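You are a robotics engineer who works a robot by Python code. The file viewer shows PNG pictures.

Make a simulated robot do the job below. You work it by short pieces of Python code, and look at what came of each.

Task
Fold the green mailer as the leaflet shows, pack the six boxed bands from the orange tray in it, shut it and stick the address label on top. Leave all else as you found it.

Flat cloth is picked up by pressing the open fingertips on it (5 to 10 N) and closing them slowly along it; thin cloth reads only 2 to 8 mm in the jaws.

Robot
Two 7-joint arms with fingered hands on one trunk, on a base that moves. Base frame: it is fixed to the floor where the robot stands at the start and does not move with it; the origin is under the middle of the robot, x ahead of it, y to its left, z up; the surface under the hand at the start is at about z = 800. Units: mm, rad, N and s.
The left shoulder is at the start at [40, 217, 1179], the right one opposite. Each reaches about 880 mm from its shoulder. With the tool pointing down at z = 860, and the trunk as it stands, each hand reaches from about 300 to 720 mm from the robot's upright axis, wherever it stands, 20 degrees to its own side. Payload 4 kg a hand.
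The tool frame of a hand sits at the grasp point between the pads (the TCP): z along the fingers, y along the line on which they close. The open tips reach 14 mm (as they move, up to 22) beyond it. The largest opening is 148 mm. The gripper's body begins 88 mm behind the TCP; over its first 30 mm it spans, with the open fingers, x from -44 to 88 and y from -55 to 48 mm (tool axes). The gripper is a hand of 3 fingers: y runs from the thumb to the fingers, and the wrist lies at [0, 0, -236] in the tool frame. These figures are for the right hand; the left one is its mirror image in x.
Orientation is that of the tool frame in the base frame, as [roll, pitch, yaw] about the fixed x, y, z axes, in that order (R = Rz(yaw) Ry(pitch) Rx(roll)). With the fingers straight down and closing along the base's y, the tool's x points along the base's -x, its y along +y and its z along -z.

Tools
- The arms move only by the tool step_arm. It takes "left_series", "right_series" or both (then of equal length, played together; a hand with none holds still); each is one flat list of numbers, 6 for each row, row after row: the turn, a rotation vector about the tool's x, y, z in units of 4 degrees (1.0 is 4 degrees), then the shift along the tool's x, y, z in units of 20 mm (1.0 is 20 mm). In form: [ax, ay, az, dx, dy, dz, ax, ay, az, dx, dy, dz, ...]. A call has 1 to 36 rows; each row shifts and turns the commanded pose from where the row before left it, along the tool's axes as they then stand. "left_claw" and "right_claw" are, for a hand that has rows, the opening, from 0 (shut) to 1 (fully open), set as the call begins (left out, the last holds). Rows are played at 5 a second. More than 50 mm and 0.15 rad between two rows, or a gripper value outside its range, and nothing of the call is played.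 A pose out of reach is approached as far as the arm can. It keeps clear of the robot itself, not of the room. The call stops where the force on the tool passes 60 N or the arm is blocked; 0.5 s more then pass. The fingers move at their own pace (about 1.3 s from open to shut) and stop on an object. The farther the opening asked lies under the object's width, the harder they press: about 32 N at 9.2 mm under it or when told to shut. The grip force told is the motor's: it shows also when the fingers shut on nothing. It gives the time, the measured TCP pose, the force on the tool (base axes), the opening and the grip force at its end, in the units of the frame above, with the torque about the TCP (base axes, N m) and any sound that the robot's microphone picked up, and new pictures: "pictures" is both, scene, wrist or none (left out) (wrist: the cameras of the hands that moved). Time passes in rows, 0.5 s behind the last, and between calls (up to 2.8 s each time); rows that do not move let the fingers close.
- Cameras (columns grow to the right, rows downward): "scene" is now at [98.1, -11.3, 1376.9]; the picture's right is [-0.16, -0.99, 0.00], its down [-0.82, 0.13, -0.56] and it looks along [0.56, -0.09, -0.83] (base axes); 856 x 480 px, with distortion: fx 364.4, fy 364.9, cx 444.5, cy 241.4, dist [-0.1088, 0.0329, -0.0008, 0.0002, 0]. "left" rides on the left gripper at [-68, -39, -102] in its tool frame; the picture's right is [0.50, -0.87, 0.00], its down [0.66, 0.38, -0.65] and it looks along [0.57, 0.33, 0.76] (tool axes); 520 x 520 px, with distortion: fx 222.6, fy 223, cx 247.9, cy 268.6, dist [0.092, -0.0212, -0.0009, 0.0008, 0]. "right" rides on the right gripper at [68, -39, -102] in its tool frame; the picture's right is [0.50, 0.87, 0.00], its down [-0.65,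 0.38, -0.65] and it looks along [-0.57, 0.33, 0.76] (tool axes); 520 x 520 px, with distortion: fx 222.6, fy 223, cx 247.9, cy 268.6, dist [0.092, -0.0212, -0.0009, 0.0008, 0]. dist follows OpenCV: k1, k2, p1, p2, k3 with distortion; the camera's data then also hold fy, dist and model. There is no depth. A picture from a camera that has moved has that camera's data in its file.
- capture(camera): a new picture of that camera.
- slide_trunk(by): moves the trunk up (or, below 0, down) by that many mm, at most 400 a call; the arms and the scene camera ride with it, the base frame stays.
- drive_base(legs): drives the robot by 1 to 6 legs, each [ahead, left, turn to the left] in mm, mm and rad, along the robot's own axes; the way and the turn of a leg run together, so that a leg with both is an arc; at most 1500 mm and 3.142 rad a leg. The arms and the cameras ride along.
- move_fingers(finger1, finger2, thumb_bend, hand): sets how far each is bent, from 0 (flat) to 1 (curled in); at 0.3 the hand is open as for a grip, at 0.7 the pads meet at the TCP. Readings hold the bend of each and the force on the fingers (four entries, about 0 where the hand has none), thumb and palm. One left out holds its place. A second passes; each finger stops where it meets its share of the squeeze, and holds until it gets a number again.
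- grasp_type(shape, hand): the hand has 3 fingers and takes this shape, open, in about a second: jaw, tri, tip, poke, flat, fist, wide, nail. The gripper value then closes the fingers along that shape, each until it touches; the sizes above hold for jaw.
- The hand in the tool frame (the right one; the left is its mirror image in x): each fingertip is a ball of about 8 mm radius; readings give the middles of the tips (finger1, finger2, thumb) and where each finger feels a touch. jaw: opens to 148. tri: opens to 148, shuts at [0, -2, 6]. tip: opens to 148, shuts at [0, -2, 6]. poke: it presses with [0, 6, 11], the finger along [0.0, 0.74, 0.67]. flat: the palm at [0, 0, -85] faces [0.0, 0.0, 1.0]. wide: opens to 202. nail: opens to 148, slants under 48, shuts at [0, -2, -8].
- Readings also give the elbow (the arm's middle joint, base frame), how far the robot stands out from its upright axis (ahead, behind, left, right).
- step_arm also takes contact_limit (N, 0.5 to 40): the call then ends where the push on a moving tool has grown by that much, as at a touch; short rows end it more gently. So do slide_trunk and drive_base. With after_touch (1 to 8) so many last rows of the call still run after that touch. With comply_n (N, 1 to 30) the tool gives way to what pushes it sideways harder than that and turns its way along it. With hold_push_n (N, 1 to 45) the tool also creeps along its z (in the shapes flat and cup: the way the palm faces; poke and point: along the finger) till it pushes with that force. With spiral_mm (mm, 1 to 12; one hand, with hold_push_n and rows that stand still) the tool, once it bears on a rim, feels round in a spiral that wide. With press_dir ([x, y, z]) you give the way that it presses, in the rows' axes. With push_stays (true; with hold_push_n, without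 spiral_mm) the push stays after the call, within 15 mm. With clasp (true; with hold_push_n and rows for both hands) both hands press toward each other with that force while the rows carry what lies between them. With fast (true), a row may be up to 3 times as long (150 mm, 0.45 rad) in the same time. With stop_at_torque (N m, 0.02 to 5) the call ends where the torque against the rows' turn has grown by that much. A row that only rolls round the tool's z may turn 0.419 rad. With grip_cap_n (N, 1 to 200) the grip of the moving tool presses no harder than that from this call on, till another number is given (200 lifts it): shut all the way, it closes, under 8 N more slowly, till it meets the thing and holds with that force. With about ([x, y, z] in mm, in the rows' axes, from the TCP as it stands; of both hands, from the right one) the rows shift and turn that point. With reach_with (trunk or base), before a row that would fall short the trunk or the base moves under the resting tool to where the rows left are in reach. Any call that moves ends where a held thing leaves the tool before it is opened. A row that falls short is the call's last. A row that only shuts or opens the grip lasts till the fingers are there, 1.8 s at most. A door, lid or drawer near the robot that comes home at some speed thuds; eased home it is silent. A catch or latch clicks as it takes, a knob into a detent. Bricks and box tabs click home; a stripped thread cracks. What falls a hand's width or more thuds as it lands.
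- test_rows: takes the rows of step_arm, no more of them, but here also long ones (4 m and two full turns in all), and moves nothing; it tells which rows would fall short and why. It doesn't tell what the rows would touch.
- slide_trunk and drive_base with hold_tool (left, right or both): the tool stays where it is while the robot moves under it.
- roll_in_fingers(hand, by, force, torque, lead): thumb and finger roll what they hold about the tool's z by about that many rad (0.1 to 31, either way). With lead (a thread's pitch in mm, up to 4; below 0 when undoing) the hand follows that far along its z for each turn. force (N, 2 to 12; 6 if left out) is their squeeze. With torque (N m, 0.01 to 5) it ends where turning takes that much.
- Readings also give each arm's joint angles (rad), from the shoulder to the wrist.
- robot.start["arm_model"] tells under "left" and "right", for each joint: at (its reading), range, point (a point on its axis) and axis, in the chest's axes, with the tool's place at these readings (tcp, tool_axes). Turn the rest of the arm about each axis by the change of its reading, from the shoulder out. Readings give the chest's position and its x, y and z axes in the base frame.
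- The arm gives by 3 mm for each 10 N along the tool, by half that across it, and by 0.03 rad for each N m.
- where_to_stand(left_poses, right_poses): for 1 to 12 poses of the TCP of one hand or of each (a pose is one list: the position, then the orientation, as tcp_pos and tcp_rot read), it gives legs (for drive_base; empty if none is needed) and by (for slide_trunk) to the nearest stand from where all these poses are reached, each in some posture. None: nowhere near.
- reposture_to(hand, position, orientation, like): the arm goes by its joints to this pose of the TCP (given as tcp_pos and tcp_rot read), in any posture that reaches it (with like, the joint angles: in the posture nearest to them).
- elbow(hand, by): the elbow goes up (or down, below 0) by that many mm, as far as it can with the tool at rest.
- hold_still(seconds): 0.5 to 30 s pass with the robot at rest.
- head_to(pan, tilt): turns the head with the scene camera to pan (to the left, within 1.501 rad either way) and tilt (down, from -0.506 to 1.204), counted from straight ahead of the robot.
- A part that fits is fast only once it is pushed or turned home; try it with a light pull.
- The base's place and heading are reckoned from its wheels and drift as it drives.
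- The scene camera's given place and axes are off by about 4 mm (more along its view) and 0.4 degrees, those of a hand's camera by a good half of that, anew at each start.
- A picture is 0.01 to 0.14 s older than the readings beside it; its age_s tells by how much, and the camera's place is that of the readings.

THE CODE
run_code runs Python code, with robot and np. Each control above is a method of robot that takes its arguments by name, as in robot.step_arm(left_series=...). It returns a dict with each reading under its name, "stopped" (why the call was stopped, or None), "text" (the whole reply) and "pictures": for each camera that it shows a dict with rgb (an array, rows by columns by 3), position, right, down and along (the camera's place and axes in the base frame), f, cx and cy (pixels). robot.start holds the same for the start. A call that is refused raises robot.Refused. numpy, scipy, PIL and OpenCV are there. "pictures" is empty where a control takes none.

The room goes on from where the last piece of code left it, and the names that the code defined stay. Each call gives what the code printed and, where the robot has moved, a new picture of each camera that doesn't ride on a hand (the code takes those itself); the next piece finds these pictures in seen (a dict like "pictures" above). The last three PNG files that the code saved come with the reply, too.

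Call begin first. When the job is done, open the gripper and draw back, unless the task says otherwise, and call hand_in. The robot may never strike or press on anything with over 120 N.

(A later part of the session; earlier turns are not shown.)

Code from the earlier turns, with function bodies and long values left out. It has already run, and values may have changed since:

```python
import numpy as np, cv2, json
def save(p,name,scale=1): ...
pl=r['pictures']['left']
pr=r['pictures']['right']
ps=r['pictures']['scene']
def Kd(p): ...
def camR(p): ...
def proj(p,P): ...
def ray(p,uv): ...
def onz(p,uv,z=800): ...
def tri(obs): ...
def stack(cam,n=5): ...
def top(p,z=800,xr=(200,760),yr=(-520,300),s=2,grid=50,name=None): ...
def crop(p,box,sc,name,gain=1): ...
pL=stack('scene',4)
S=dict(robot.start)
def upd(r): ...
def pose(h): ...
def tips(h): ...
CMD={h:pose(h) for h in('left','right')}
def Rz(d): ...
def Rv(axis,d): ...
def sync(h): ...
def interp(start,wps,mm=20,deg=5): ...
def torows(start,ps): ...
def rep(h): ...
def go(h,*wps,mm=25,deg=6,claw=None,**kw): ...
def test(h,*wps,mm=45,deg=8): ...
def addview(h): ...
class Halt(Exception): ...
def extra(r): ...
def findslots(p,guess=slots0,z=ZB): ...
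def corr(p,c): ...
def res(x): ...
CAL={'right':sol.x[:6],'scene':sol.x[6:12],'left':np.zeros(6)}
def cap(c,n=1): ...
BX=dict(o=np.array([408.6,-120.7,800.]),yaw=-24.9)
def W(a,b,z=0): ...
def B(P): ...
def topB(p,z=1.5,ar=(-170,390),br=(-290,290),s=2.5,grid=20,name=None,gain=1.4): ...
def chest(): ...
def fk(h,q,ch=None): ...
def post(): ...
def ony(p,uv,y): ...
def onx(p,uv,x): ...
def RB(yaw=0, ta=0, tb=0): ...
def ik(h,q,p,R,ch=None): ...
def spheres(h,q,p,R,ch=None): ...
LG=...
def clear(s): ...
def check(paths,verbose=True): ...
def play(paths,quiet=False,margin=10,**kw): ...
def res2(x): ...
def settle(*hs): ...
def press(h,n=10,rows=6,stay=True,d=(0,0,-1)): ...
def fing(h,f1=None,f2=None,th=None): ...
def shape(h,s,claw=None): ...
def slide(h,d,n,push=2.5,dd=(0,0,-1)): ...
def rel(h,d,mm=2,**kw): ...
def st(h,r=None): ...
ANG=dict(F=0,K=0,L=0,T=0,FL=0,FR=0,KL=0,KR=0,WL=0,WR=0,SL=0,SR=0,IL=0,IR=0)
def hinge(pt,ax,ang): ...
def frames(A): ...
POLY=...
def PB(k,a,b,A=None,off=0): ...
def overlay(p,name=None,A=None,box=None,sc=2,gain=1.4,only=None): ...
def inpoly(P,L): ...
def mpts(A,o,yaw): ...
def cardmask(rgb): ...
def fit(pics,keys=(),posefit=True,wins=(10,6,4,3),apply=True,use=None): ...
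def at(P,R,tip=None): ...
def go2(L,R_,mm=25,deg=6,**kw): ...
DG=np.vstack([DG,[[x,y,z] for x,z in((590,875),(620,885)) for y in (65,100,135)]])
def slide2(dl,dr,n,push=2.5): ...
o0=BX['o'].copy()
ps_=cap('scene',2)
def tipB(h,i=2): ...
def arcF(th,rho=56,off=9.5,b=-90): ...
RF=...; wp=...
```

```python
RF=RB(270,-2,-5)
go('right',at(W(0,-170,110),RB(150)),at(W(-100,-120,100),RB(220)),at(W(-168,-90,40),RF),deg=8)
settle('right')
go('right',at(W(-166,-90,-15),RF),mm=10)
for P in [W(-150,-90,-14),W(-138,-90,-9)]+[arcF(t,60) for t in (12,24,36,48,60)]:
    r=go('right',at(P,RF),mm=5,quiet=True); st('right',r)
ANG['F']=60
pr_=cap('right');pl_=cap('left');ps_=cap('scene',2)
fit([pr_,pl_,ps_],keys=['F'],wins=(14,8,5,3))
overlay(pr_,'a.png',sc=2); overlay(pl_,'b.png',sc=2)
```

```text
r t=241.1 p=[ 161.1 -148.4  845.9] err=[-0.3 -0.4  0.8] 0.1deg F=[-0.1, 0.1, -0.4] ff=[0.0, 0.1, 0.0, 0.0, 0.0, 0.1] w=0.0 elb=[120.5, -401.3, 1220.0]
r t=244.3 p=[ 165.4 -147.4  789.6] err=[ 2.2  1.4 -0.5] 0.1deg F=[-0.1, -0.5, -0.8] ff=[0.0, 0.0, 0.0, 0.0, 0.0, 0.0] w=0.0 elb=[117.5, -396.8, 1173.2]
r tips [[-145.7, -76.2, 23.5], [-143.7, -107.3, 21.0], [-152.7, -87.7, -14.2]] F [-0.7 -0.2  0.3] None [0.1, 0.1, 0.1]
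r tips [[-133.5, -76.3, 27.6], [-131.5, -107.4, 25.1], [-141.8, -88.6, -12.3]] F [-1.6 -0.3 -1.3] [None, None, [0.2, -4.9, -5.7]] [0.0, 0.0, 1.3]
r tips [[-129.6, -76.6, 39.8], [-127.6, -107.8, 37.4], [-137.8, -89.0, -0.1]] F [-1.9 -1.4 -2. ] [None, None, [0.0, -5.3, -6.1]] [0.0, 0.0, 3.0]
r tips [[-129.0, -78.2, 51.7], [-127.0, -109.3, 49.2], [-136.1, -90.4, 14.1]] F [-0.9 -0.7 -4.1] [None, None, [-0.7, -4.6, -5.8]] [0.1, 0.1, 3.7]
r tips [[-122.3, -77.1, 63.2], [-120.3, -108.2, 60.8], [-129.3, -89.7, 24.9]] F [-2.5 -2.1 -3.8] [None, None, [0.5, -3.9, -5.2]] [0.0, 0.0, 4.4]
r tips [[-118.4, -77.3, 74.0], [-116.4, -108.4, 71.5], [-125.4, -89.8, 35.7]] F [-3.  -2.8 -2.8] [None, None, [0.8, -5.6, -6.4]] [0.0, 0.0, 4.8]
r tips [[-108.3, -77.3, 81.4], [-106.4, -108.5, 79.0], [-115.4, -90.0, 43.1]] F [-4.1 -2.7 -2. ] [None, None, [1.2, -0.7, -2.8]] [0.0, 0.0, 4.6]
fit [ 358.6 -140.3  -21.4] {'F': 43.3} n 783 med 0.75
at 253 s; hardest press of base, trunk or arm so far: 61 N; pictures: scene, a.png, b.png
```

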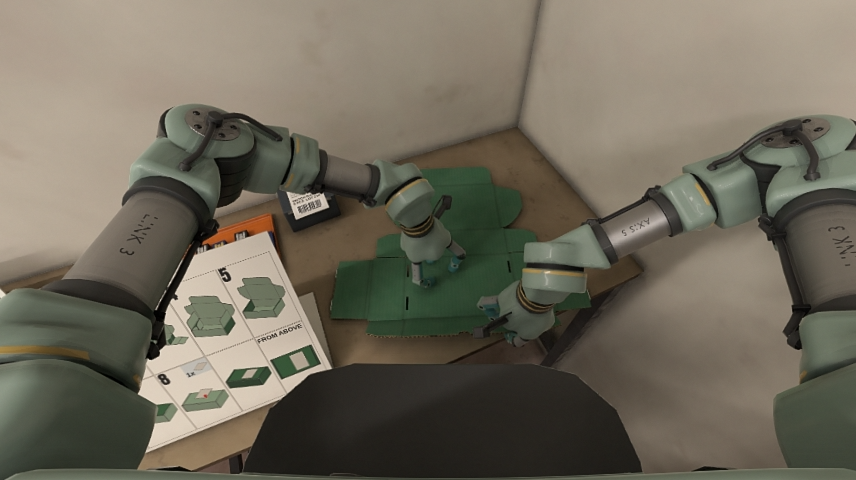

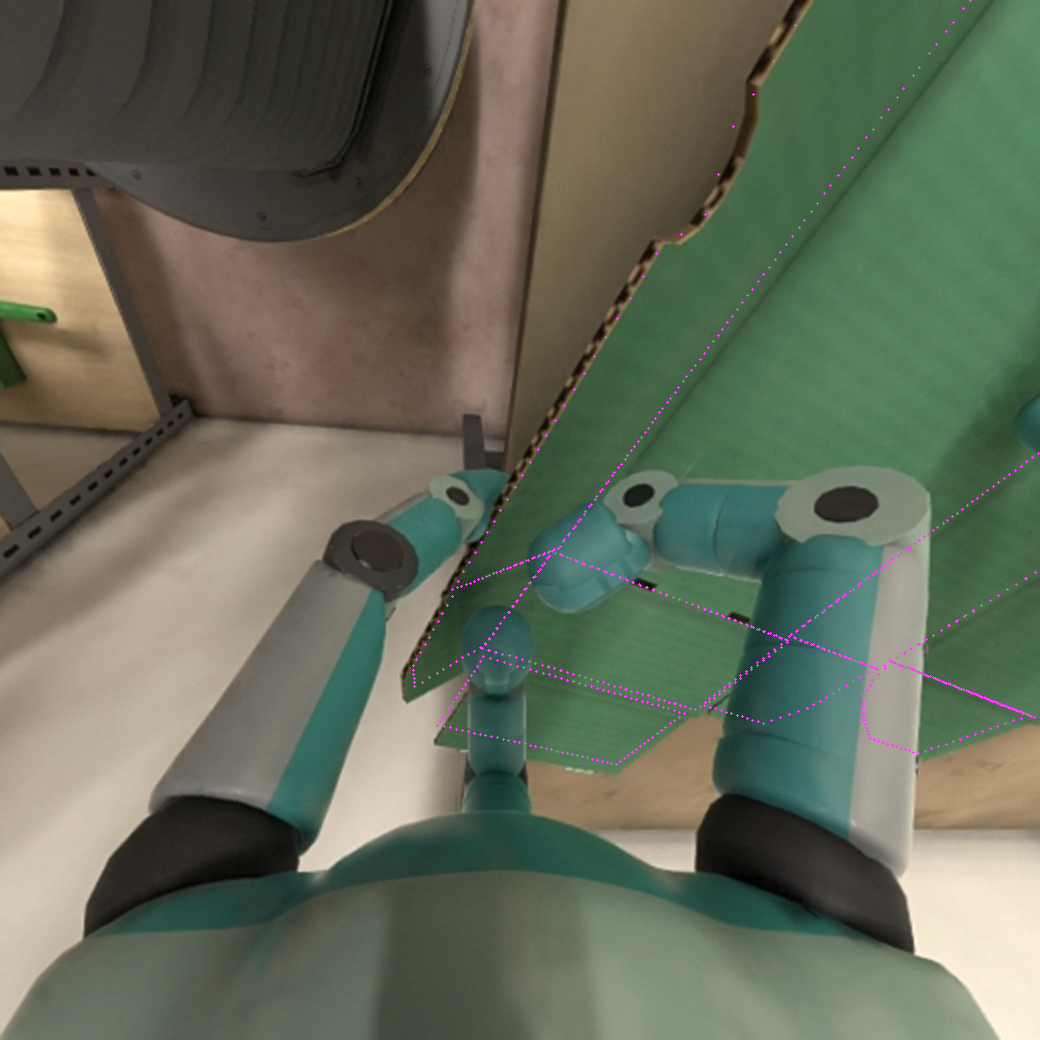

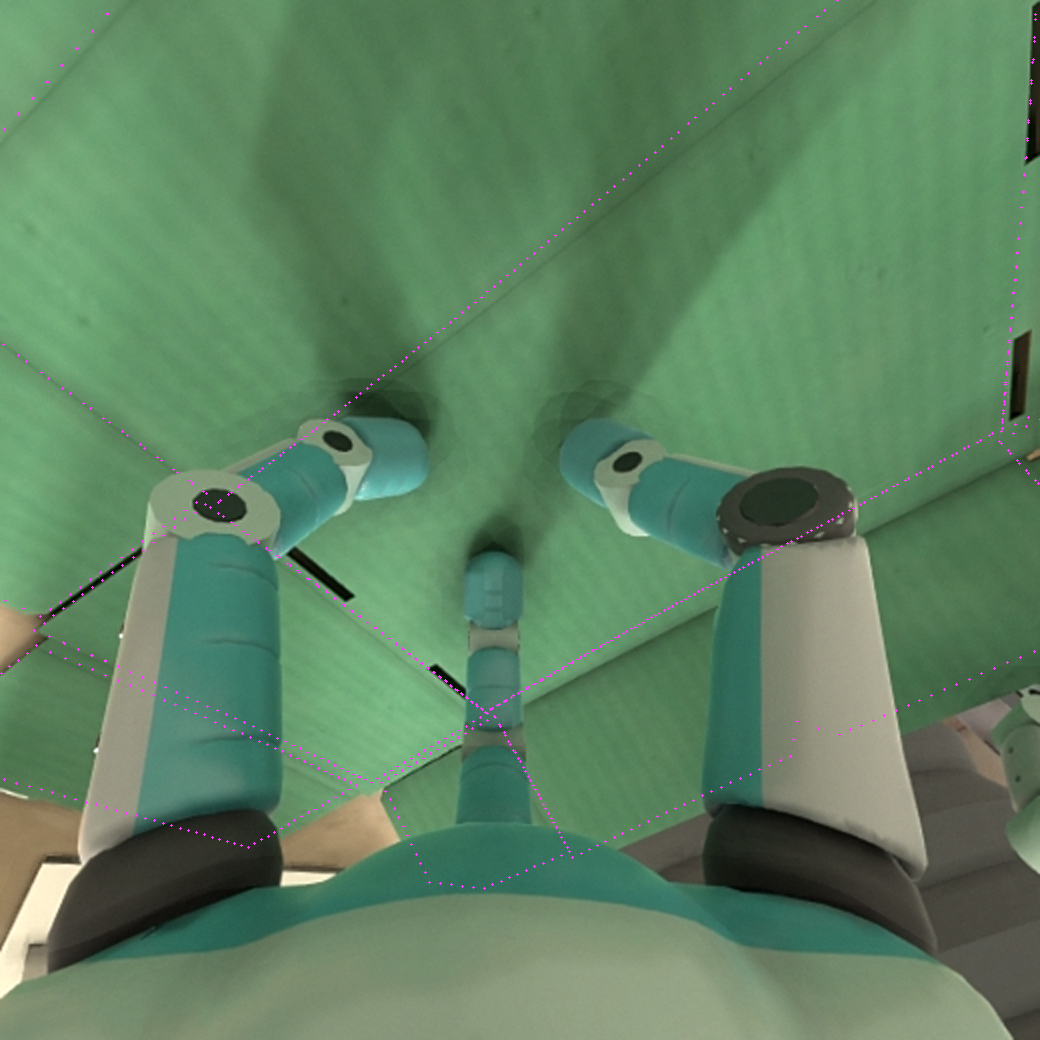

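```python
st('left')
for P in [arcF(t,62) for t in (45,30,15)]+[W(-150,-90,-10),W(-168,-90,-10)]:
    r=go('right',at(P,RF),mm=5,quiet=True); st('right',r)
go('right',at(W(-175,-90,50),RF),mm=10)
ANG['F']=20
pr_=cap('right');pl_=cap('left');ps_=cap('scene',2)
fit([pr_,pl_,ps_],keys=['F'],wins=(14,8,5,3))
overlay(pr_,'a.png',sc=2); overlay(ps_,'c.png',box=(290,140,620,380),sc=4)
```

```text
l tips [[57.5, 60.1, 15.5], [7.3, 62.6, 16.5], [29.8, 17.3, 25.0]] F [ 4.8 -0.9 11.3]  [0.0, 10.7, 0.0]
r tips [[-118.8, -77.9, 72.5], [-118.3, -109.1, 70.0], [-126.1, -89.8, 34.1]] F [-0.4  0.7 -2.5] [None, None, [0.6, -1.3, -4.2]] [0.0, 0.1, 2.8]
r tips [[-126.2, -75.7, 59.0], [-125.8, -106.9, 56.5], [-133.5, -87.6, 20.6]] F [-0.8  1.2 -1.6] [None, None, [1.1, -2.9, -5.6]] [0.1, 0.0, 1.2]
r tips [[-131.5, -76.0, 44.3], [-131.0, -107.2, 41.8], [-139.6, -88.2, 5.6]] F [-0.4  0.6  0.6] None [0.0, 0.0, 0.0]
r tips [[-142.6, -75.5, 26.7], [-142.1, -106.7, 24.4], [-150.7, -87.8, -11.9]] F [0.4 0.1 2.5] [None, [-35.5, 20.4, -17.2], None] [0.0, 1.7, 0.0]
r tips [[-163.1, -76.8, 26.6], [-164.2, -109.7, 25.4], [-171.2, -88.9, -12.1]] F [-0.1 -0.3 -0.3] None [0.1, 0.0, 0.0]
r t=260.9 p=[ 161.2 -159.1  853.2] err=[ 1.   0.6 -1.9] 0.1deg F=[0.1, -0.9, -0.3] ff=[0.0, 0.1, 0.1, 0.0, 0.0, 0.0] w=0.0 elb=[106.7, -415.9, 1223.3]
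fit [ 358.1 -139.4  -20.5] {'F': 13.5} n 844 med 0.48
at 261 s; hardest press of base, trunk or arm so far: 61 N; pictures: scene, a.png, c.png
```

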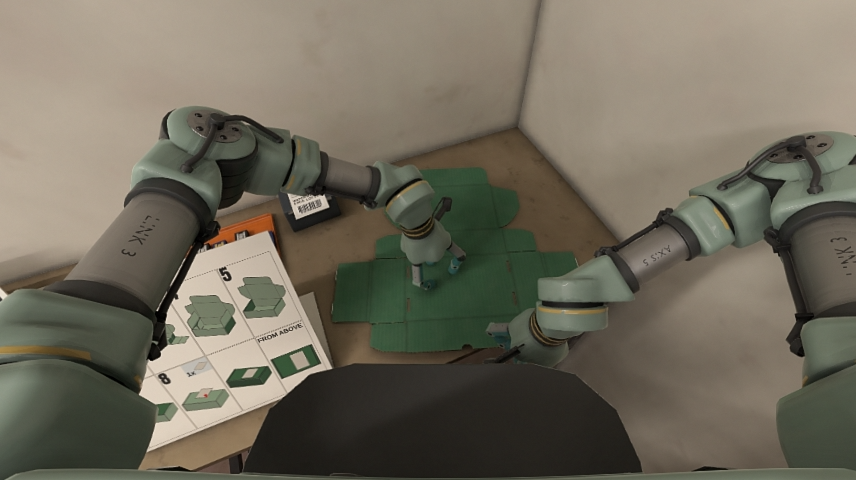

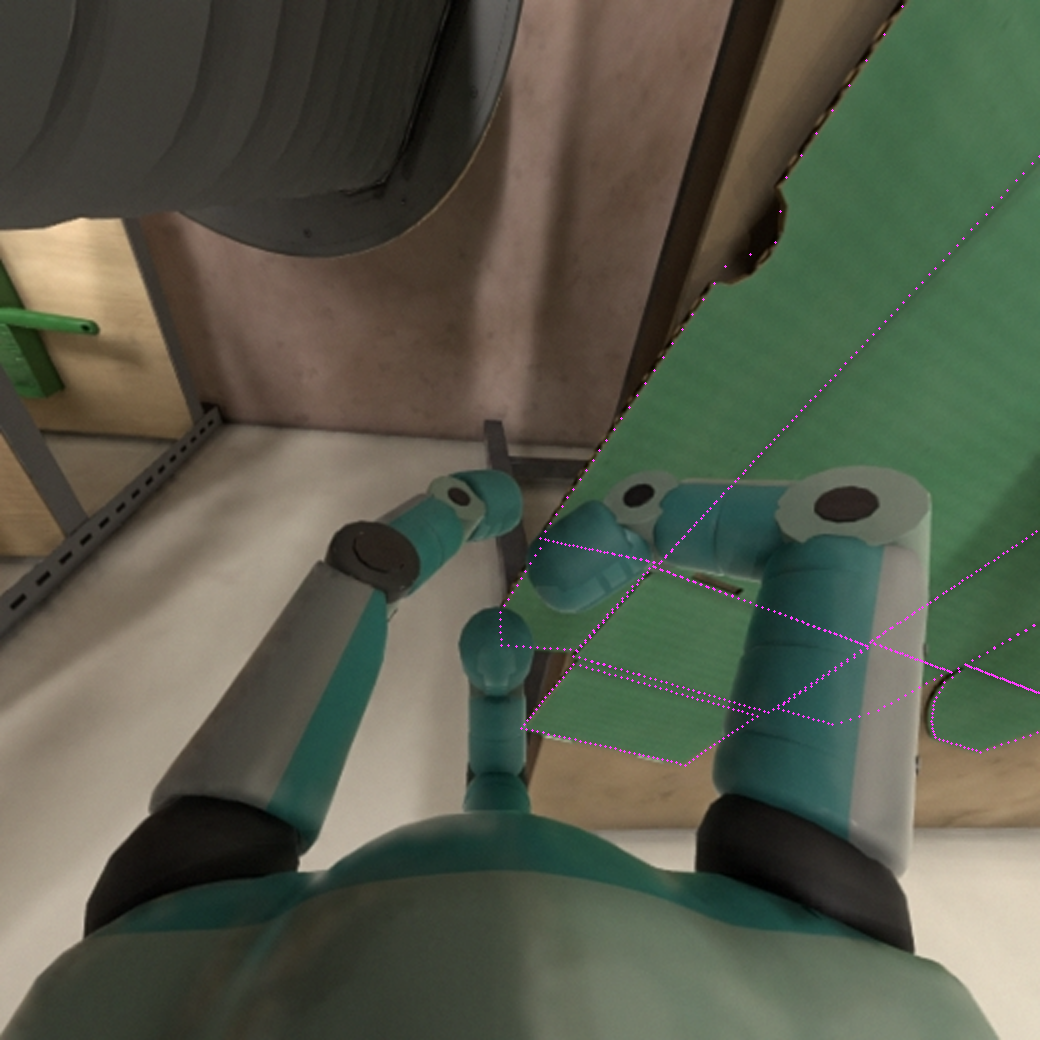

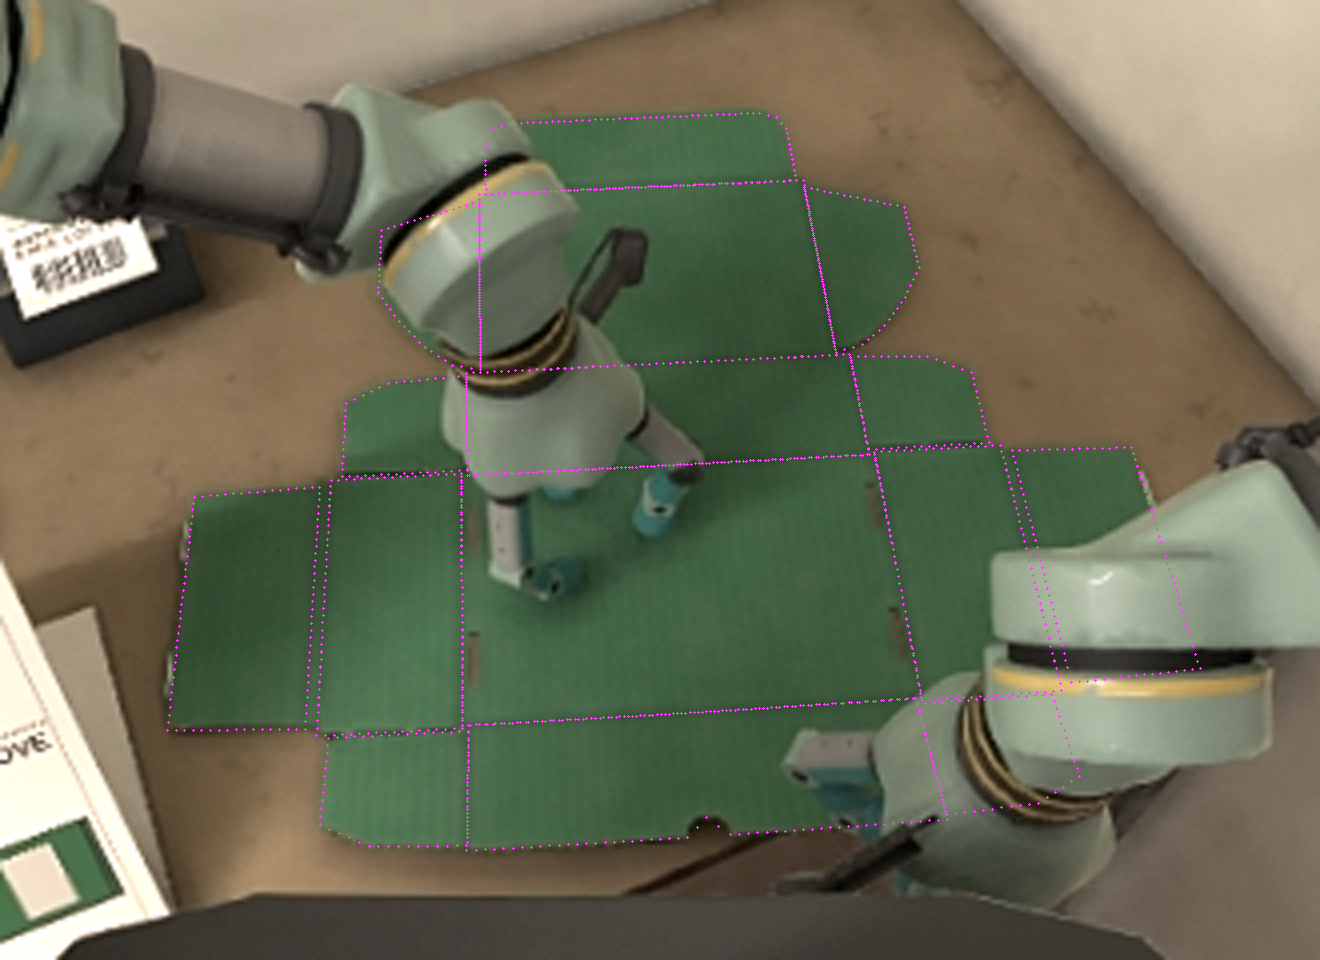

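```python
def hold(h,a,b,yaw,claw=0.5,n=22,ta=0,tb=0,z0=45,via=None):
    R=RB(yaw,ta,tb)
    go(h,*(via or []),(W(a,b,z0),R),claw=claw,deg=8,quiet=True); go(h,W(a,b,26),quiet=True)
    go(h,W(a,b,5),mm=2,contact_limit=3,quiet=True)
    r=press(h,n,rows=8); st(h,r)
def release(h,dz=30):
    sync(h); rel(h,(0,0,dz),mm=6); settle(h)
release('left')
hold('left',12,42,90)
RF=RB(270,0,-8)
wp=[at(W(-165,-55,11),RF)]+[at(arcF(t,58,b=-55),RF) for t in(25,45,90,120)]
test('right',*wp); check({'right':interp(CMD['right'],wp)})
```

```text
l tips [[56.4, 56.9, 38.9], [3.8, 60.4, 39.1], [28.2, 14.4, 48.7]] F [-0.  -0.2 -0.4] None [0.1, 0.1, 0.1]
  >> stopped in row 6 (left hand): the force on the tool changed by as much as was asked; the commanded pose now lies on the row's line, as far along as the tool got
l t=271.2 p=[ 384.2 -103.9  817.2] err=[-0.3 -0.5 -1.4] 0.5deg F=[-1.0, 2.6, 23.7] ff=[14.5, 8.7, 0.1, 0.1, 0.0, 0.2] w=74.0 elb=[399.4, 126.9, 1206.7]
l tips [[-9.1, 81.7, 11.8], [-11.2, 4.7, 10.3], [57.4, 42.4, 11.3]] F [-1.8  2.1 23.7] [[-39.9, 22.0, 14.5], [39.7, 21.5, 15.7], None] [14.5, 8.7, 0.0]
TEST 6 every row is in reach
right fingertips at the last pose, as now bent (base frame): [[299.0, -163.0, 892.0], [289.0, -195.0, 889.0], [287.0, -170.0, 853.0]]
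  clear: {'arms': (15, 11)}
at 271 s; hardest press of base, trunk or arm so far: 61 N; pictures: scene
```

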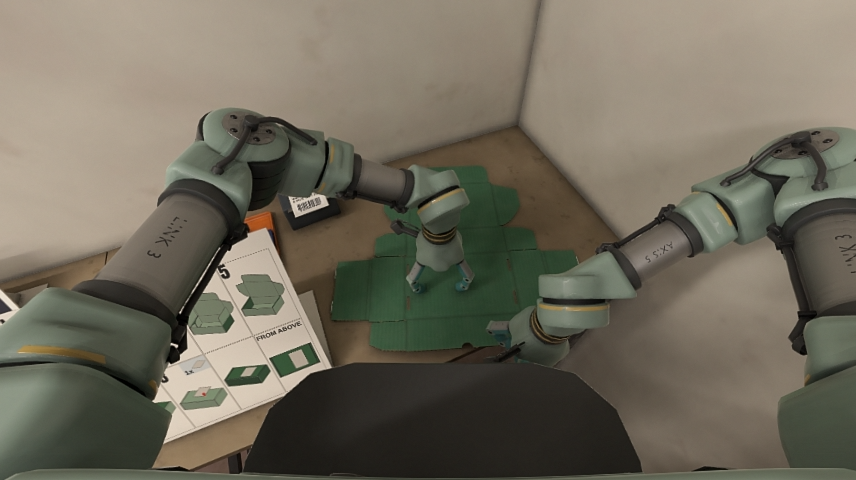

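```python
def handpts(h,ft=None,shp=None):
    ft=np.array(S[h+'_fingertips'] if ft is None else ft,float); shp=shp or S[h+'_shape']; sx=1 if h=='right' else -1
    out=[];lab=[]
    for i,u in enumerate([(.866*sx,.5),(-.866*sx,.5),(0,-1)]):
        u=np.array(u); r_=ft[i,:2]@u; z=ft[i,2]
        if shp=='poke' and i==2 and z>0: ph=48
        elif r_>60: ph=np.interp(r_,[60,82,94,111],[4,-13,-30,-45])
        elif z>1: ph=np.interp(r_,[5,44,60],[32,15,4])
        elif r_>10 and z<-20: ph=120
        elif r_>2: ph=70
        else: ph=np.interp(z,[-41,-26,-5],[125,100,60])
        T=np.array([r_,z]); D=T-21*np.array([-np.sin(np.radians(ph)),np.cos(np.radians(ph))]); Bs=np.array([38,-87.])
        d=D-Bs; L=min(np.linalg.norm(d),81.9); e=d/np.linalg.norm(d); x=(L*L+46**2-36**2)/(2*L); y=np.sqrt(max(0,46**2-x*x)); P=Bs+e*x+np.array([e[1],-e[0]])*y
        for a,b,n,rad,nm in((T,D,4,8.3,'d'),(D,P,6,9,'m'),(P,Bs,6,10.5,'p')):
            for t in np.arange(n)/n: q=a+(b-a)*t; out.append([*(u*q[0]),q[1],rad]); lab.append('12t'[i]+(nm if t or nm!='d' else 'T'))
        out.append([*(u*32),-100,17]); lab.append('body')
    for z,rad in((-118,38),(-150,36),(-185,42),(-236,62)): out.append([0,0,z,rad]); lab.append('body')
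    out+=[[74*sx,-43,-110,17],[50*sx,-29,-115,10]]; lab+=['cam','cam']
    return np.array(out),np.array(lab)
def hw(h,ps,ft=None,shp=None):
    o,l=handpts(h,ft,shp); return np.c_[ps[0]+o[:,:3]@ps[1].T,o[:,3]],l
def segd(P,L):
    d=np.full(len(P),1e9)
    for i in range(len(L)):
        a,b=np.array(L[i],float),np.array(L[(i+1)%len(L)],float); t=np.clip((P-a)@(b-a)/((b-a)@(b-a)),0,1); d=np.minimum(d,np.linalg.norm(P-a-t[:,None]*(b-a),axis=1))
    return np.where(inpoly(P,L),0,d)
def near(h,ps,A=None,ft=None,shp=None,other=None,lim=8,show=True):
    s,l=hw(h,ps,ft,shp); Pb=B(s[:,:3]); M=frames({**ANG,**(A or {})}); res={}
    def add(nm,d):
        for g in set(l[d<lim]): res[g+'-'+nm]=round(float(d[l==g].min()))
    for k,L in POLY.items():
        Mi=np.linalg.inv(M[k]); Q=Pb@Mi[:3,:3].T+Mi[:3,3]; add(k,np.hypot(segd(Q[:,:2],L),Q[:,2]-1)-1-s[:,3])
    add('table',np.where(s[:,0]>219-s[:,3],s[:,2]-800-s[:,3],99))
    o='left' if h=='right' else 'right'; s2,l2=other if other is not None else hw(o,pose(o))
    add('OTHER',(np.linalg.norm(s[:,None,:3]-s2[None,:,:3],axis=2)-s[:,3:]-s2[:,3]).min(1)-6)
    add('leaf',np.linalg.norm(s[:,None,:3]-LG,axis=2).min(1)-s[:,3]-12); add('disp',np.linalg.norm(s[:,None,:3]-DG,axis=2).min(1)-s[:,3]-12)
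    if show: print(dict(sorted(res.items(),key=lambda kv:kv[1])))
    return res
RF=RB(270,0,-9)
for t in(15,30,60,90,120): print(t,end=' '); near('right',at(arcF(t,58,b=-70),RF),{'F':t})
```

```text
15 {'td-F': -4, 'tm-F': -2, 'tT-F': 1, '2m-F': 6, '2m-FR': 7}
30 {'td-F': 0, 'tm-F': 2, 'tT-F': 2, '2m-F': 8}
60 {'tT-F': 3, 'td-F': 5, '2m-F': 6, '2d-F': 6, '2m-FR': 7}
90 {'2m-F': 1, 'tT-F': 3, '2d-F': 3, '2m-FR': 4, 'td-F': 7}
120 {'tT-F': 2, '2m-F': 5, 'td-F': 8}
at 271 s; hardest press of base, trunk or arm so far: 61 N; pictures: none, as the robot has not moved
```

```python
RF=RB(270,0,-7)
go('right',at(W(-168,-70,30),RF),at(W(-164,-70,10),RF),mm=8)
for Ps in [[W(-146,-70,11),arcF(22,62,b=-70)],[arcF(t,62,b=-70) for t in(33,45)],[arcF(t,62,b=-70) for t in(57,70)],[arcF(t,62,b=-70) for t in(82,95)],[arcF(t,62,b=-70) for t in(106,118)]]:
    r=go('right',*[at(P,RF) for P in Ps],mm=5,quiet=True); st('right',r)
    if np.linalg.norm(S['right_ft_force'])>12: raise Halt('force')
st('left')
ANG['F']=112
pr_=cap('right');pl_=cap('left');ps_=cap('scene',2)
fit([pr_,pl_,ps_],keys=['F'],wins=(14,8,5,3))
go('right',*[at(arcF(t,62,b=-70),RF) for t in(105,90,75)],at(W(-120,-70,90),RF),mm=6)
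ANG['F']=88
pr_=cap('right');pl_=cap('left');ps_=cap('scene',2)
fit([pr_,pl_,ps_],keys=['F'],wins=(14,8,5,3))
overlay(pl_,'a.png',sc=2); overlay(ps_,'c.png',box=(290,140,620,380),sc=4)
```

```text
r t=273.2 p=[ 178.2 -147.5  812.7] err=[ 0.8 -0.2 -2.5] 0.3deg F=[-0.2, -0.7, 0.5] ff=[0.0, 0.0, 0.0, 0.0, 0.0, 0.0] w=0.0 elb=[115.0, -402.9, 1194.8]
r tips [[-129.9, -58.2, 51.9], [-128.0, -90.5, 49.3], [-140.2, -68.6, 11.8]] F [-0.6 -0.7 -0.6] [None, None, [0.5, -3.1, -4.3]] [0.0, 0.0, 1.5]
r tips [[-118.2, -58.1, 73.0], [-116.3, -90.4, 70.4], [-126.4, -68.9, 33.9]] F [-1.8 -1.1 -3.6] [None, None, [1.3, -1.1, -2.7]] [0.0, 0.0, 3.8]
r tips [[-98.5, -58.8, 90.4], [-96.6, -91.1, 87.8], [-107.7, -69.2, 51.3]] F [-4.  -0.4 -3. ] [None, None, [0.5, 4.1, 3.7]] [0.0, 0.1, 4.5]
r tips [[-72.5, -58.0, 97.9], [-70.6, -90.3, 95.3], [-80.2, -69.2, 59.8]] F [-3.4  1.4 -2.6] [None, None, [-0.3, 5.9, 5.3]] [0.0, 0.1, 3.8]
r tips [[-48.1, -58.7, 97.7], [-46.2, -91.0, 95.1], [-55.9, -70.1, 58.6]] F [-4.9 -0.2 -0.8] [None, None, [0.3, 4.8, 6.8]] [0.1, 0.0, 3.7]
l tips [[-10.5, 78.9, 12.1], [-9.3, 1.4, 11.5], [58.6, 40.3, 11.8]] F [ 0.5 -1.  21.9]  [13.0, 9.0, 0.1]
fit [ 358.1 -140.2  -20.2] {'F': 113.4} n 1065 med 0.5
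  clear: {'arms': (29, 0)}
r t=285.5 p=[ 219.1 -163.1  892.7] err=[ 0.4  1.  -2.5] 0.2deg F=[0.4, 0.0, -0.2] ff=[0.1, 0.0, 0.0, 0.1, 0.1, 0.0] w=0.0 elb=[116.5, -414.0, 1267.8]
fit [ 357.8 -140.   -20.4] {'F': 75.7} n 1049 med 0.45
at 286 s; hardest press of base, trunk or arm so far: 61 N; pictures: scene, a.png, c.png
```

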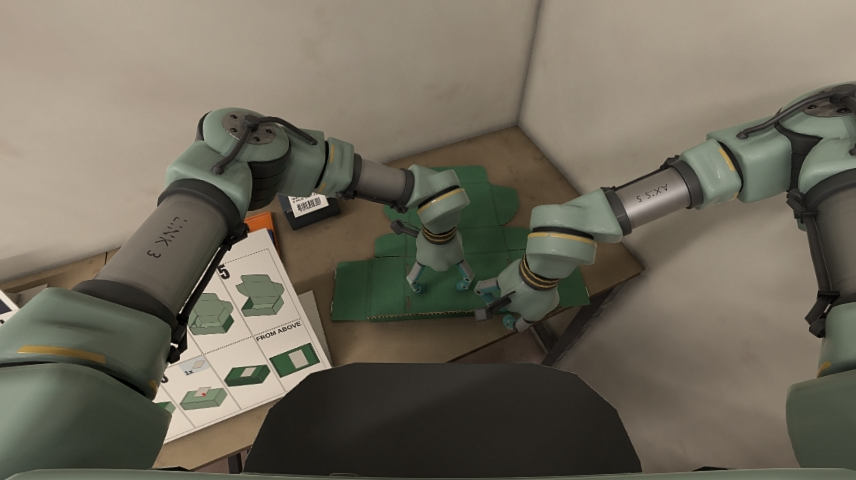

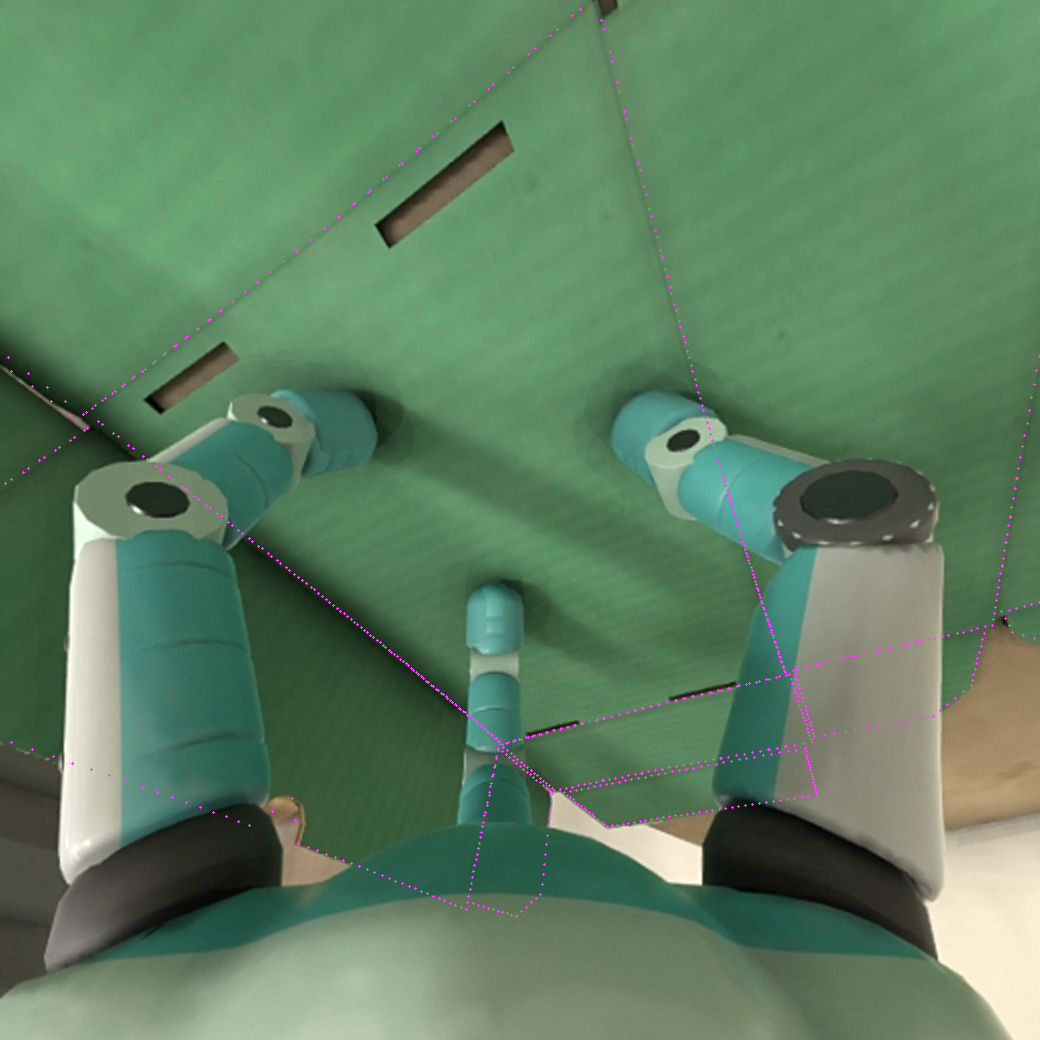

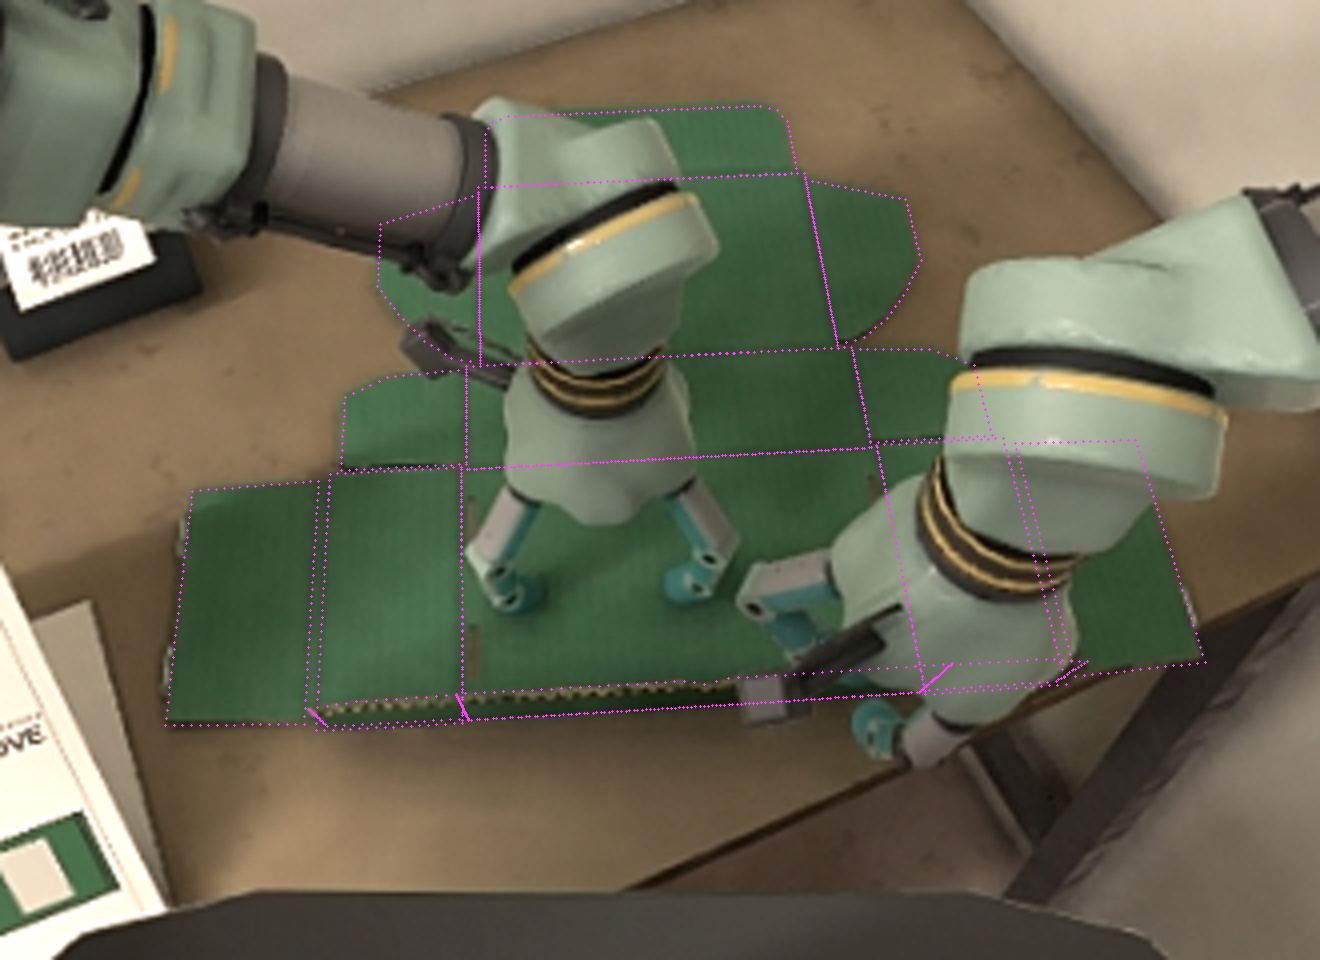

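```python
release('left')
hold('left',27,45,90,claw=0.42,z0=35)
for t in(90,120,137): print(t,end=' '); near('right',at(arcF(t,62,b=-70),RF),{'F':t-3})
near('left',pose('left'),{'F':135})
settle('right')
go('right',at(W(-122,-70,70),RF),at(arcF(68,62,b=-70),RF),mm=8,quiet=True)
for Ps in [[arcF(t,62,b=-70) for t in(82,95)],[arcF(t,62,b=-70) for t in(106,118)],[arcF(t,62,b=-70) for t in(128,137)]]:
    r=go('right',*[at(P,RF) for P in Ps],mm=5,quiet=True); st('right',r)
    if np.linalg.norm(S['right_ft_force'])>12: raise Halt('force')
for i in range(3): r=upd(robot.hold_still(seconds=2)); st('right',r)
ANG['F']=130
pr_=cap('right');pl_=cap('left');ps_=cap('scene',2)
fit([pr_,pl_,ps_],keys=['F'],wins=(14,8,5,3))
go('right',*[at(arcF(t,62,b=-70),RF) for t in(120,105,90,75)],at(W(-120,-70,90),RF),mm=6)
ANG['F']=90
pr_=cap('right');pl_=cap('left');ps_=cap('scene',2)
fit([pr_,pl_,ps_],keys=['F'],wins=(14,8,5,3))
overlay(ps_,'c.png',box=(290,140,620,380),sc=4)
```

```text
l tips [[-11.1, 82.2, 34.5], [-11.9, 5.2, 34.7], [56.7, 43.2, 35.2]] F [ 0.6  0.2 -0.3] None [0.0, 0.0, 0.0]
  >> stopped in row 5 (left hand): the force on the tool changed by as much as was asked; the commanded pose now lies on the row's line, as far along as the tool got
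l t=292.4 p=[ 398.8 -108.4  818.1] err=[0.6 0.5 0. ] 0.2deg F=[-2.1, 2.8, 21.9] ff=[9.3, 11.2, 0.1, 0.1, 1.6, 0.0] w=61.5 elb=[398.3, 128.0, 1204.9]
l tips [[7.1, 77.5, 12.2], [7.8, 11.1, 12.3], [66.5, 43.8, 11.8]] F [-2.9  1.9 21.9] [[-34.8, 19.5, 15.4], [34.7, 17.5, 14.8], [0.6, -41.9, 14.2]] [9.3, 11.2, 1.6]
90 {'tT-F': -1, 'td-F': 2, '2m-F': 8}
120 {'tT-F': -2, 'td-F': 3}
137 {'tT-F': -2, 'td-F': 3}
{'tT-base': 1, '1T-base': 2, '2T-base': 2, 'tT-table': 3, 'tT-K': 4, '2T-table': 4, '1T-table': 4, 'td-base': 6, '2d-base': 7, '1d-base': 7, 'td-K': 7}
r tips [[-72.1, -59.7, 100.3], [-70.3, -92.0, 97.6], [-81.1, -70.4, 60.5]] F [-1.4  0.1 -0.2] [None, None, [0.3, 5.9, 7.3]] [0.0, 0.0, 1.8]
r tips [[-47.9, -59.4, 97.5], [-46.1, -91.7, 94.9], [-57.3, -70.3, 58.8]] F [-3.7  0.8 -0.2] [None, None, [0.2, 5.6, 8.7]] [0.0, 0.0, 3.3]
r tips [[-30.7, -58.9, 88.1], [-29.0, -91.2, 85.5], [-39.8, -69.3, 49.1]] F [-5.8 -0.2  2.4] [None, None, [-4.2, 1.3, 14.3]] [0.1, 0.1, 5.5]
r tips [[-30.3, -58.8, 87.9], [-28.6, -91.2, 85.3], [-39.4, -69.3, 48.9]] F [-3.7 -0.3  2.2] [None, None, [-4.5, 1.6, 14.7]] [0.0, 0.0, 4.6]
r tips [[-30.8, -61.0, 88.5], [-29.1, -93.4, 85.9], [-38.4, -72.3, 50.4]] F [-2.8  0.   0.6] [None, None, [-4.0, 2.1, 14.1]] [0.0, 0.0, 3.9]
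r tips [[-30.3, -61.0, 88.9], [-28.6, -93.4, 86.3], [-38.2, -71.1, 49.9]] F [-3.3 -0.2  1.8] [None, None, [-5.1, 2.4, 14.5]] [0.0, 0.0, 3.8]
fit [ 359.1 -141.1  -19.6] {'F': 134.6} n 1099 med 0.45
  clear: {'arms': (27, 0)}
r t=310.5 p=[ 221.3 -168.2  896.5] err=[ 1.3 -1.7  1.3] 0.3deg F=[0.1, 0.8, 0.0] ff=[0.1, 0.0, 0.0, 0.0, 0.0, 0.0] w=0.0 elb=[111.6, -413.7, 1272.0]
fit [ 358.4 -140.5  -19.6] {'F': 102.3} n 1044 med 0.48
at 310 s; hardest press of base, trunk or arm so far: 61 N; pictures: scene, c.png
```

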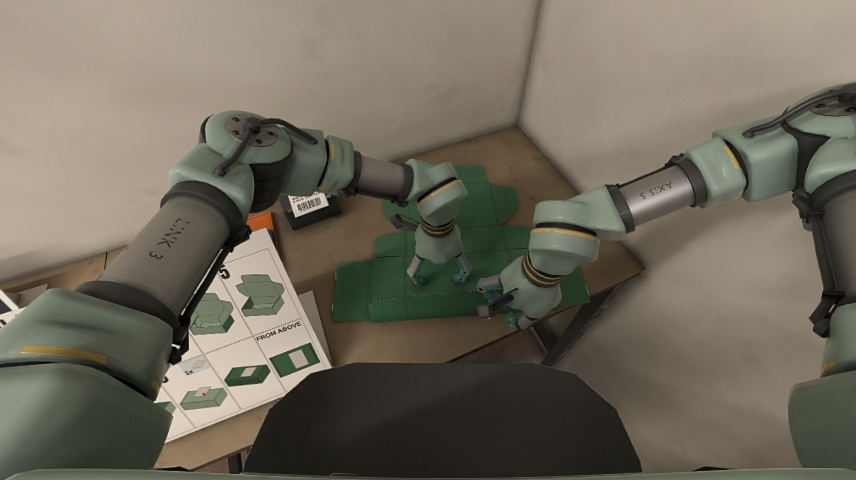

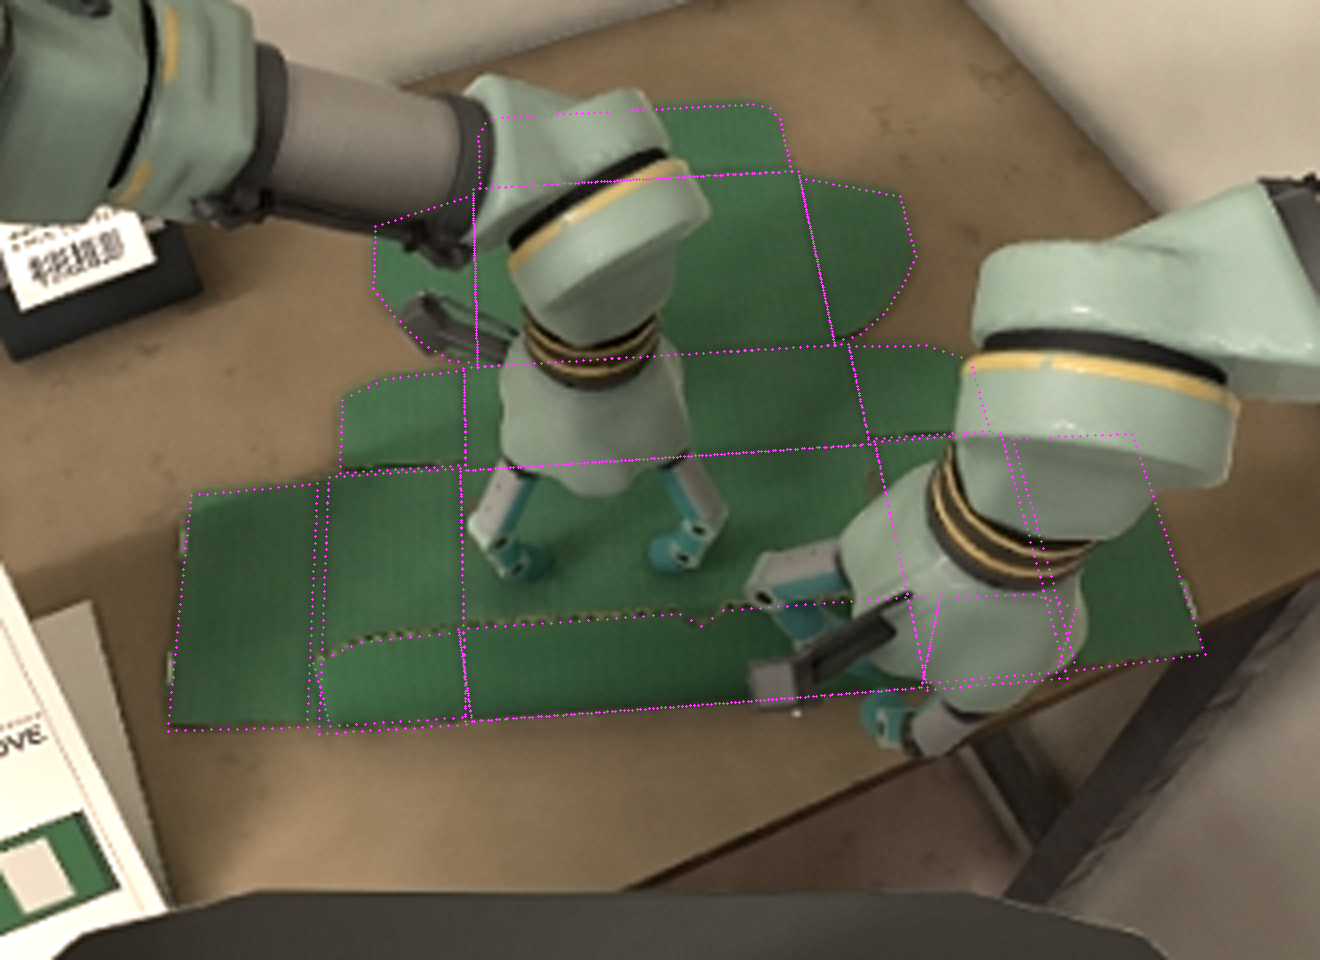

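```python
psC=corr(ps,CAL['scene']);prC=corr(pr,CAL['right']);pLC=corr(pL,CAL['scene'])
LAB=[]
for a,b,c in [((323.5,185),(466,177),(637/2,617/2)),((363,179),(503,183),(578/2,597/2)),((358,141),(510,146),(522/2,654/2)),((322.5,145.5),(476,141),(580/2,677/2))]:
    X,e=tri([(psC,a),(pLC,b),(prC,c)]); LAB.append(X); print(X.round(1),e)
print(tri([(psC,(323.5,185)),(pl,(555/2,93/2)),(prC,(637/2,617/2))]))
print(onz(psC,[(322,198),(377,190)],800))
```

```text
[607.4 133.7 876.6] [array([1. , 0.3]), array([-0.7, -0.7]), array([ 0.1, -0.1])]
[611.6  59.7 877.6] [array([ 0.1, -0.4]), array([-0.2, -0.4]), array([ 0.1, -0.6])]
[730.5  67.9 872.1] [array([0.2, 0. ]), array([-0.2, -0.3]), array([ 0.1, -0.2])]
[714.6 139.3 884.1] [array([0.3, 0. ]), array([ 0.1, -1.9]), array([ 0.4, -1.6])]
(array([609.92593145, 135.88766484, 874.7405101 ]), [array([0.2, 0.2]), array([-0.2,  0.6]), array([-0.1,  0.2])])
[[647.72876858 160.35119362 800.        ]
 [651.19286734  42.22344564 800.        ]]
at 310 s; hardest press of base, trunk or arm so far: 61 N; pictures: none, as the robot has not moved
```

```python
DG=np.array([[x,y,z] for x in(650,700,760) for y in(44,100,158) for z in(810,845,875)]+[[x,y,877] for x in(610,630) for y in (60,85,110,135)],float)
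release('left',40)
go('left',(W(90,130,150),RB(120,0,5)),deg=8)
shape('left','poke')
go('right',(W(-80,-60,140),RB(180)),(W(-66,0,125),RB(90)),deg=8)
shape('right','jaw',0.35); settle()
ps_=cap('scene',2);pr_=cap('right');pl_=cap('left'); fit([pr_,pl_,ps_],keys=['F'])
P=PB('F',-74.5-45,0); print(P)
near('right',(W(P[0]-2,0,P[2]+6),RB(90)))
go('right',(W(P[0]-2,0,P[2]+6),RB(90)),mm=8)
r=upd(robot.step_arm(right_series=[0]*6*8,right_claw=0,grip_cap_n=16)); extra(r); st('right',r); print(S['right_grip_width'],S['right_finger_force'])
save(cap('right'),'a.png',1.5)
```

```text
l tips [[8.4, 81.0, 42.4], [7.7, 13.3, 41.9], [66.8, 46.2, 42.9]] F [ 0.6 -0.2  0.8] None [0.1, 0.0, 0.1]
l t=314.6 p=[486.8 -49.2 949.6] err=[-0.  -1.  -0.4] 0.3deg F=[0.5, -0.1, -0.3] ff=[0.0, 0.0, 0.0, 0.1, 0.1, 0.0] w=62.9 elb=[433.8, 228.6, 1285.9]
left [[-15.1, 9.3, -29.7], [15.2, 8.8, -31.1], [-0.2, 4.5, 4.7]]
r t=322.2 p=[ 297.5 -119.3  924.3] err=[ 1.3 -1.  -0.7] 0.3deg F=[-0.8, -0.3, -0.1] ff=[0.1, 0.0, 0.0, 0.0, 0.0, 0.1] w=0.0 elb=[153.6, -359.8, 1174.2]
right [[28.9, 17.0, 6.1], [-29.4, 16.5, 5.7], [0.1, -34.4, 5.4]]
fit [ 360.8 -143.4  -19.7] {'F': 103.0} n 1393 med 0.75
[-64.36126245   0.          44.8429698 ]
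{}
r t=329.3 p=[ 298.9 -120.9  849.5] err=[ 0.5  0.2 -1.3] 0.4deg F=[0.2, 0.3, -0.1] ff=[0.0, 0.1, 0.1, 0.0, 0.1, 0.0] w=51.3 elb=[143.4, -350.8, 1133.2]
r tips [[-70.9, -5.4, 45.1], [-71.3, 7.1, 43.8], [-56.7, 0.6, 43.6]] F [0.6 0.  0.5] [None, None, [-0.6, -3.6, 4.5]] [0.1, 0.0, 15.7]
2.1 16.1
at 332 s; hardest press of base, trunk or arm so far: 61 N; pictures: scene, a.png
```

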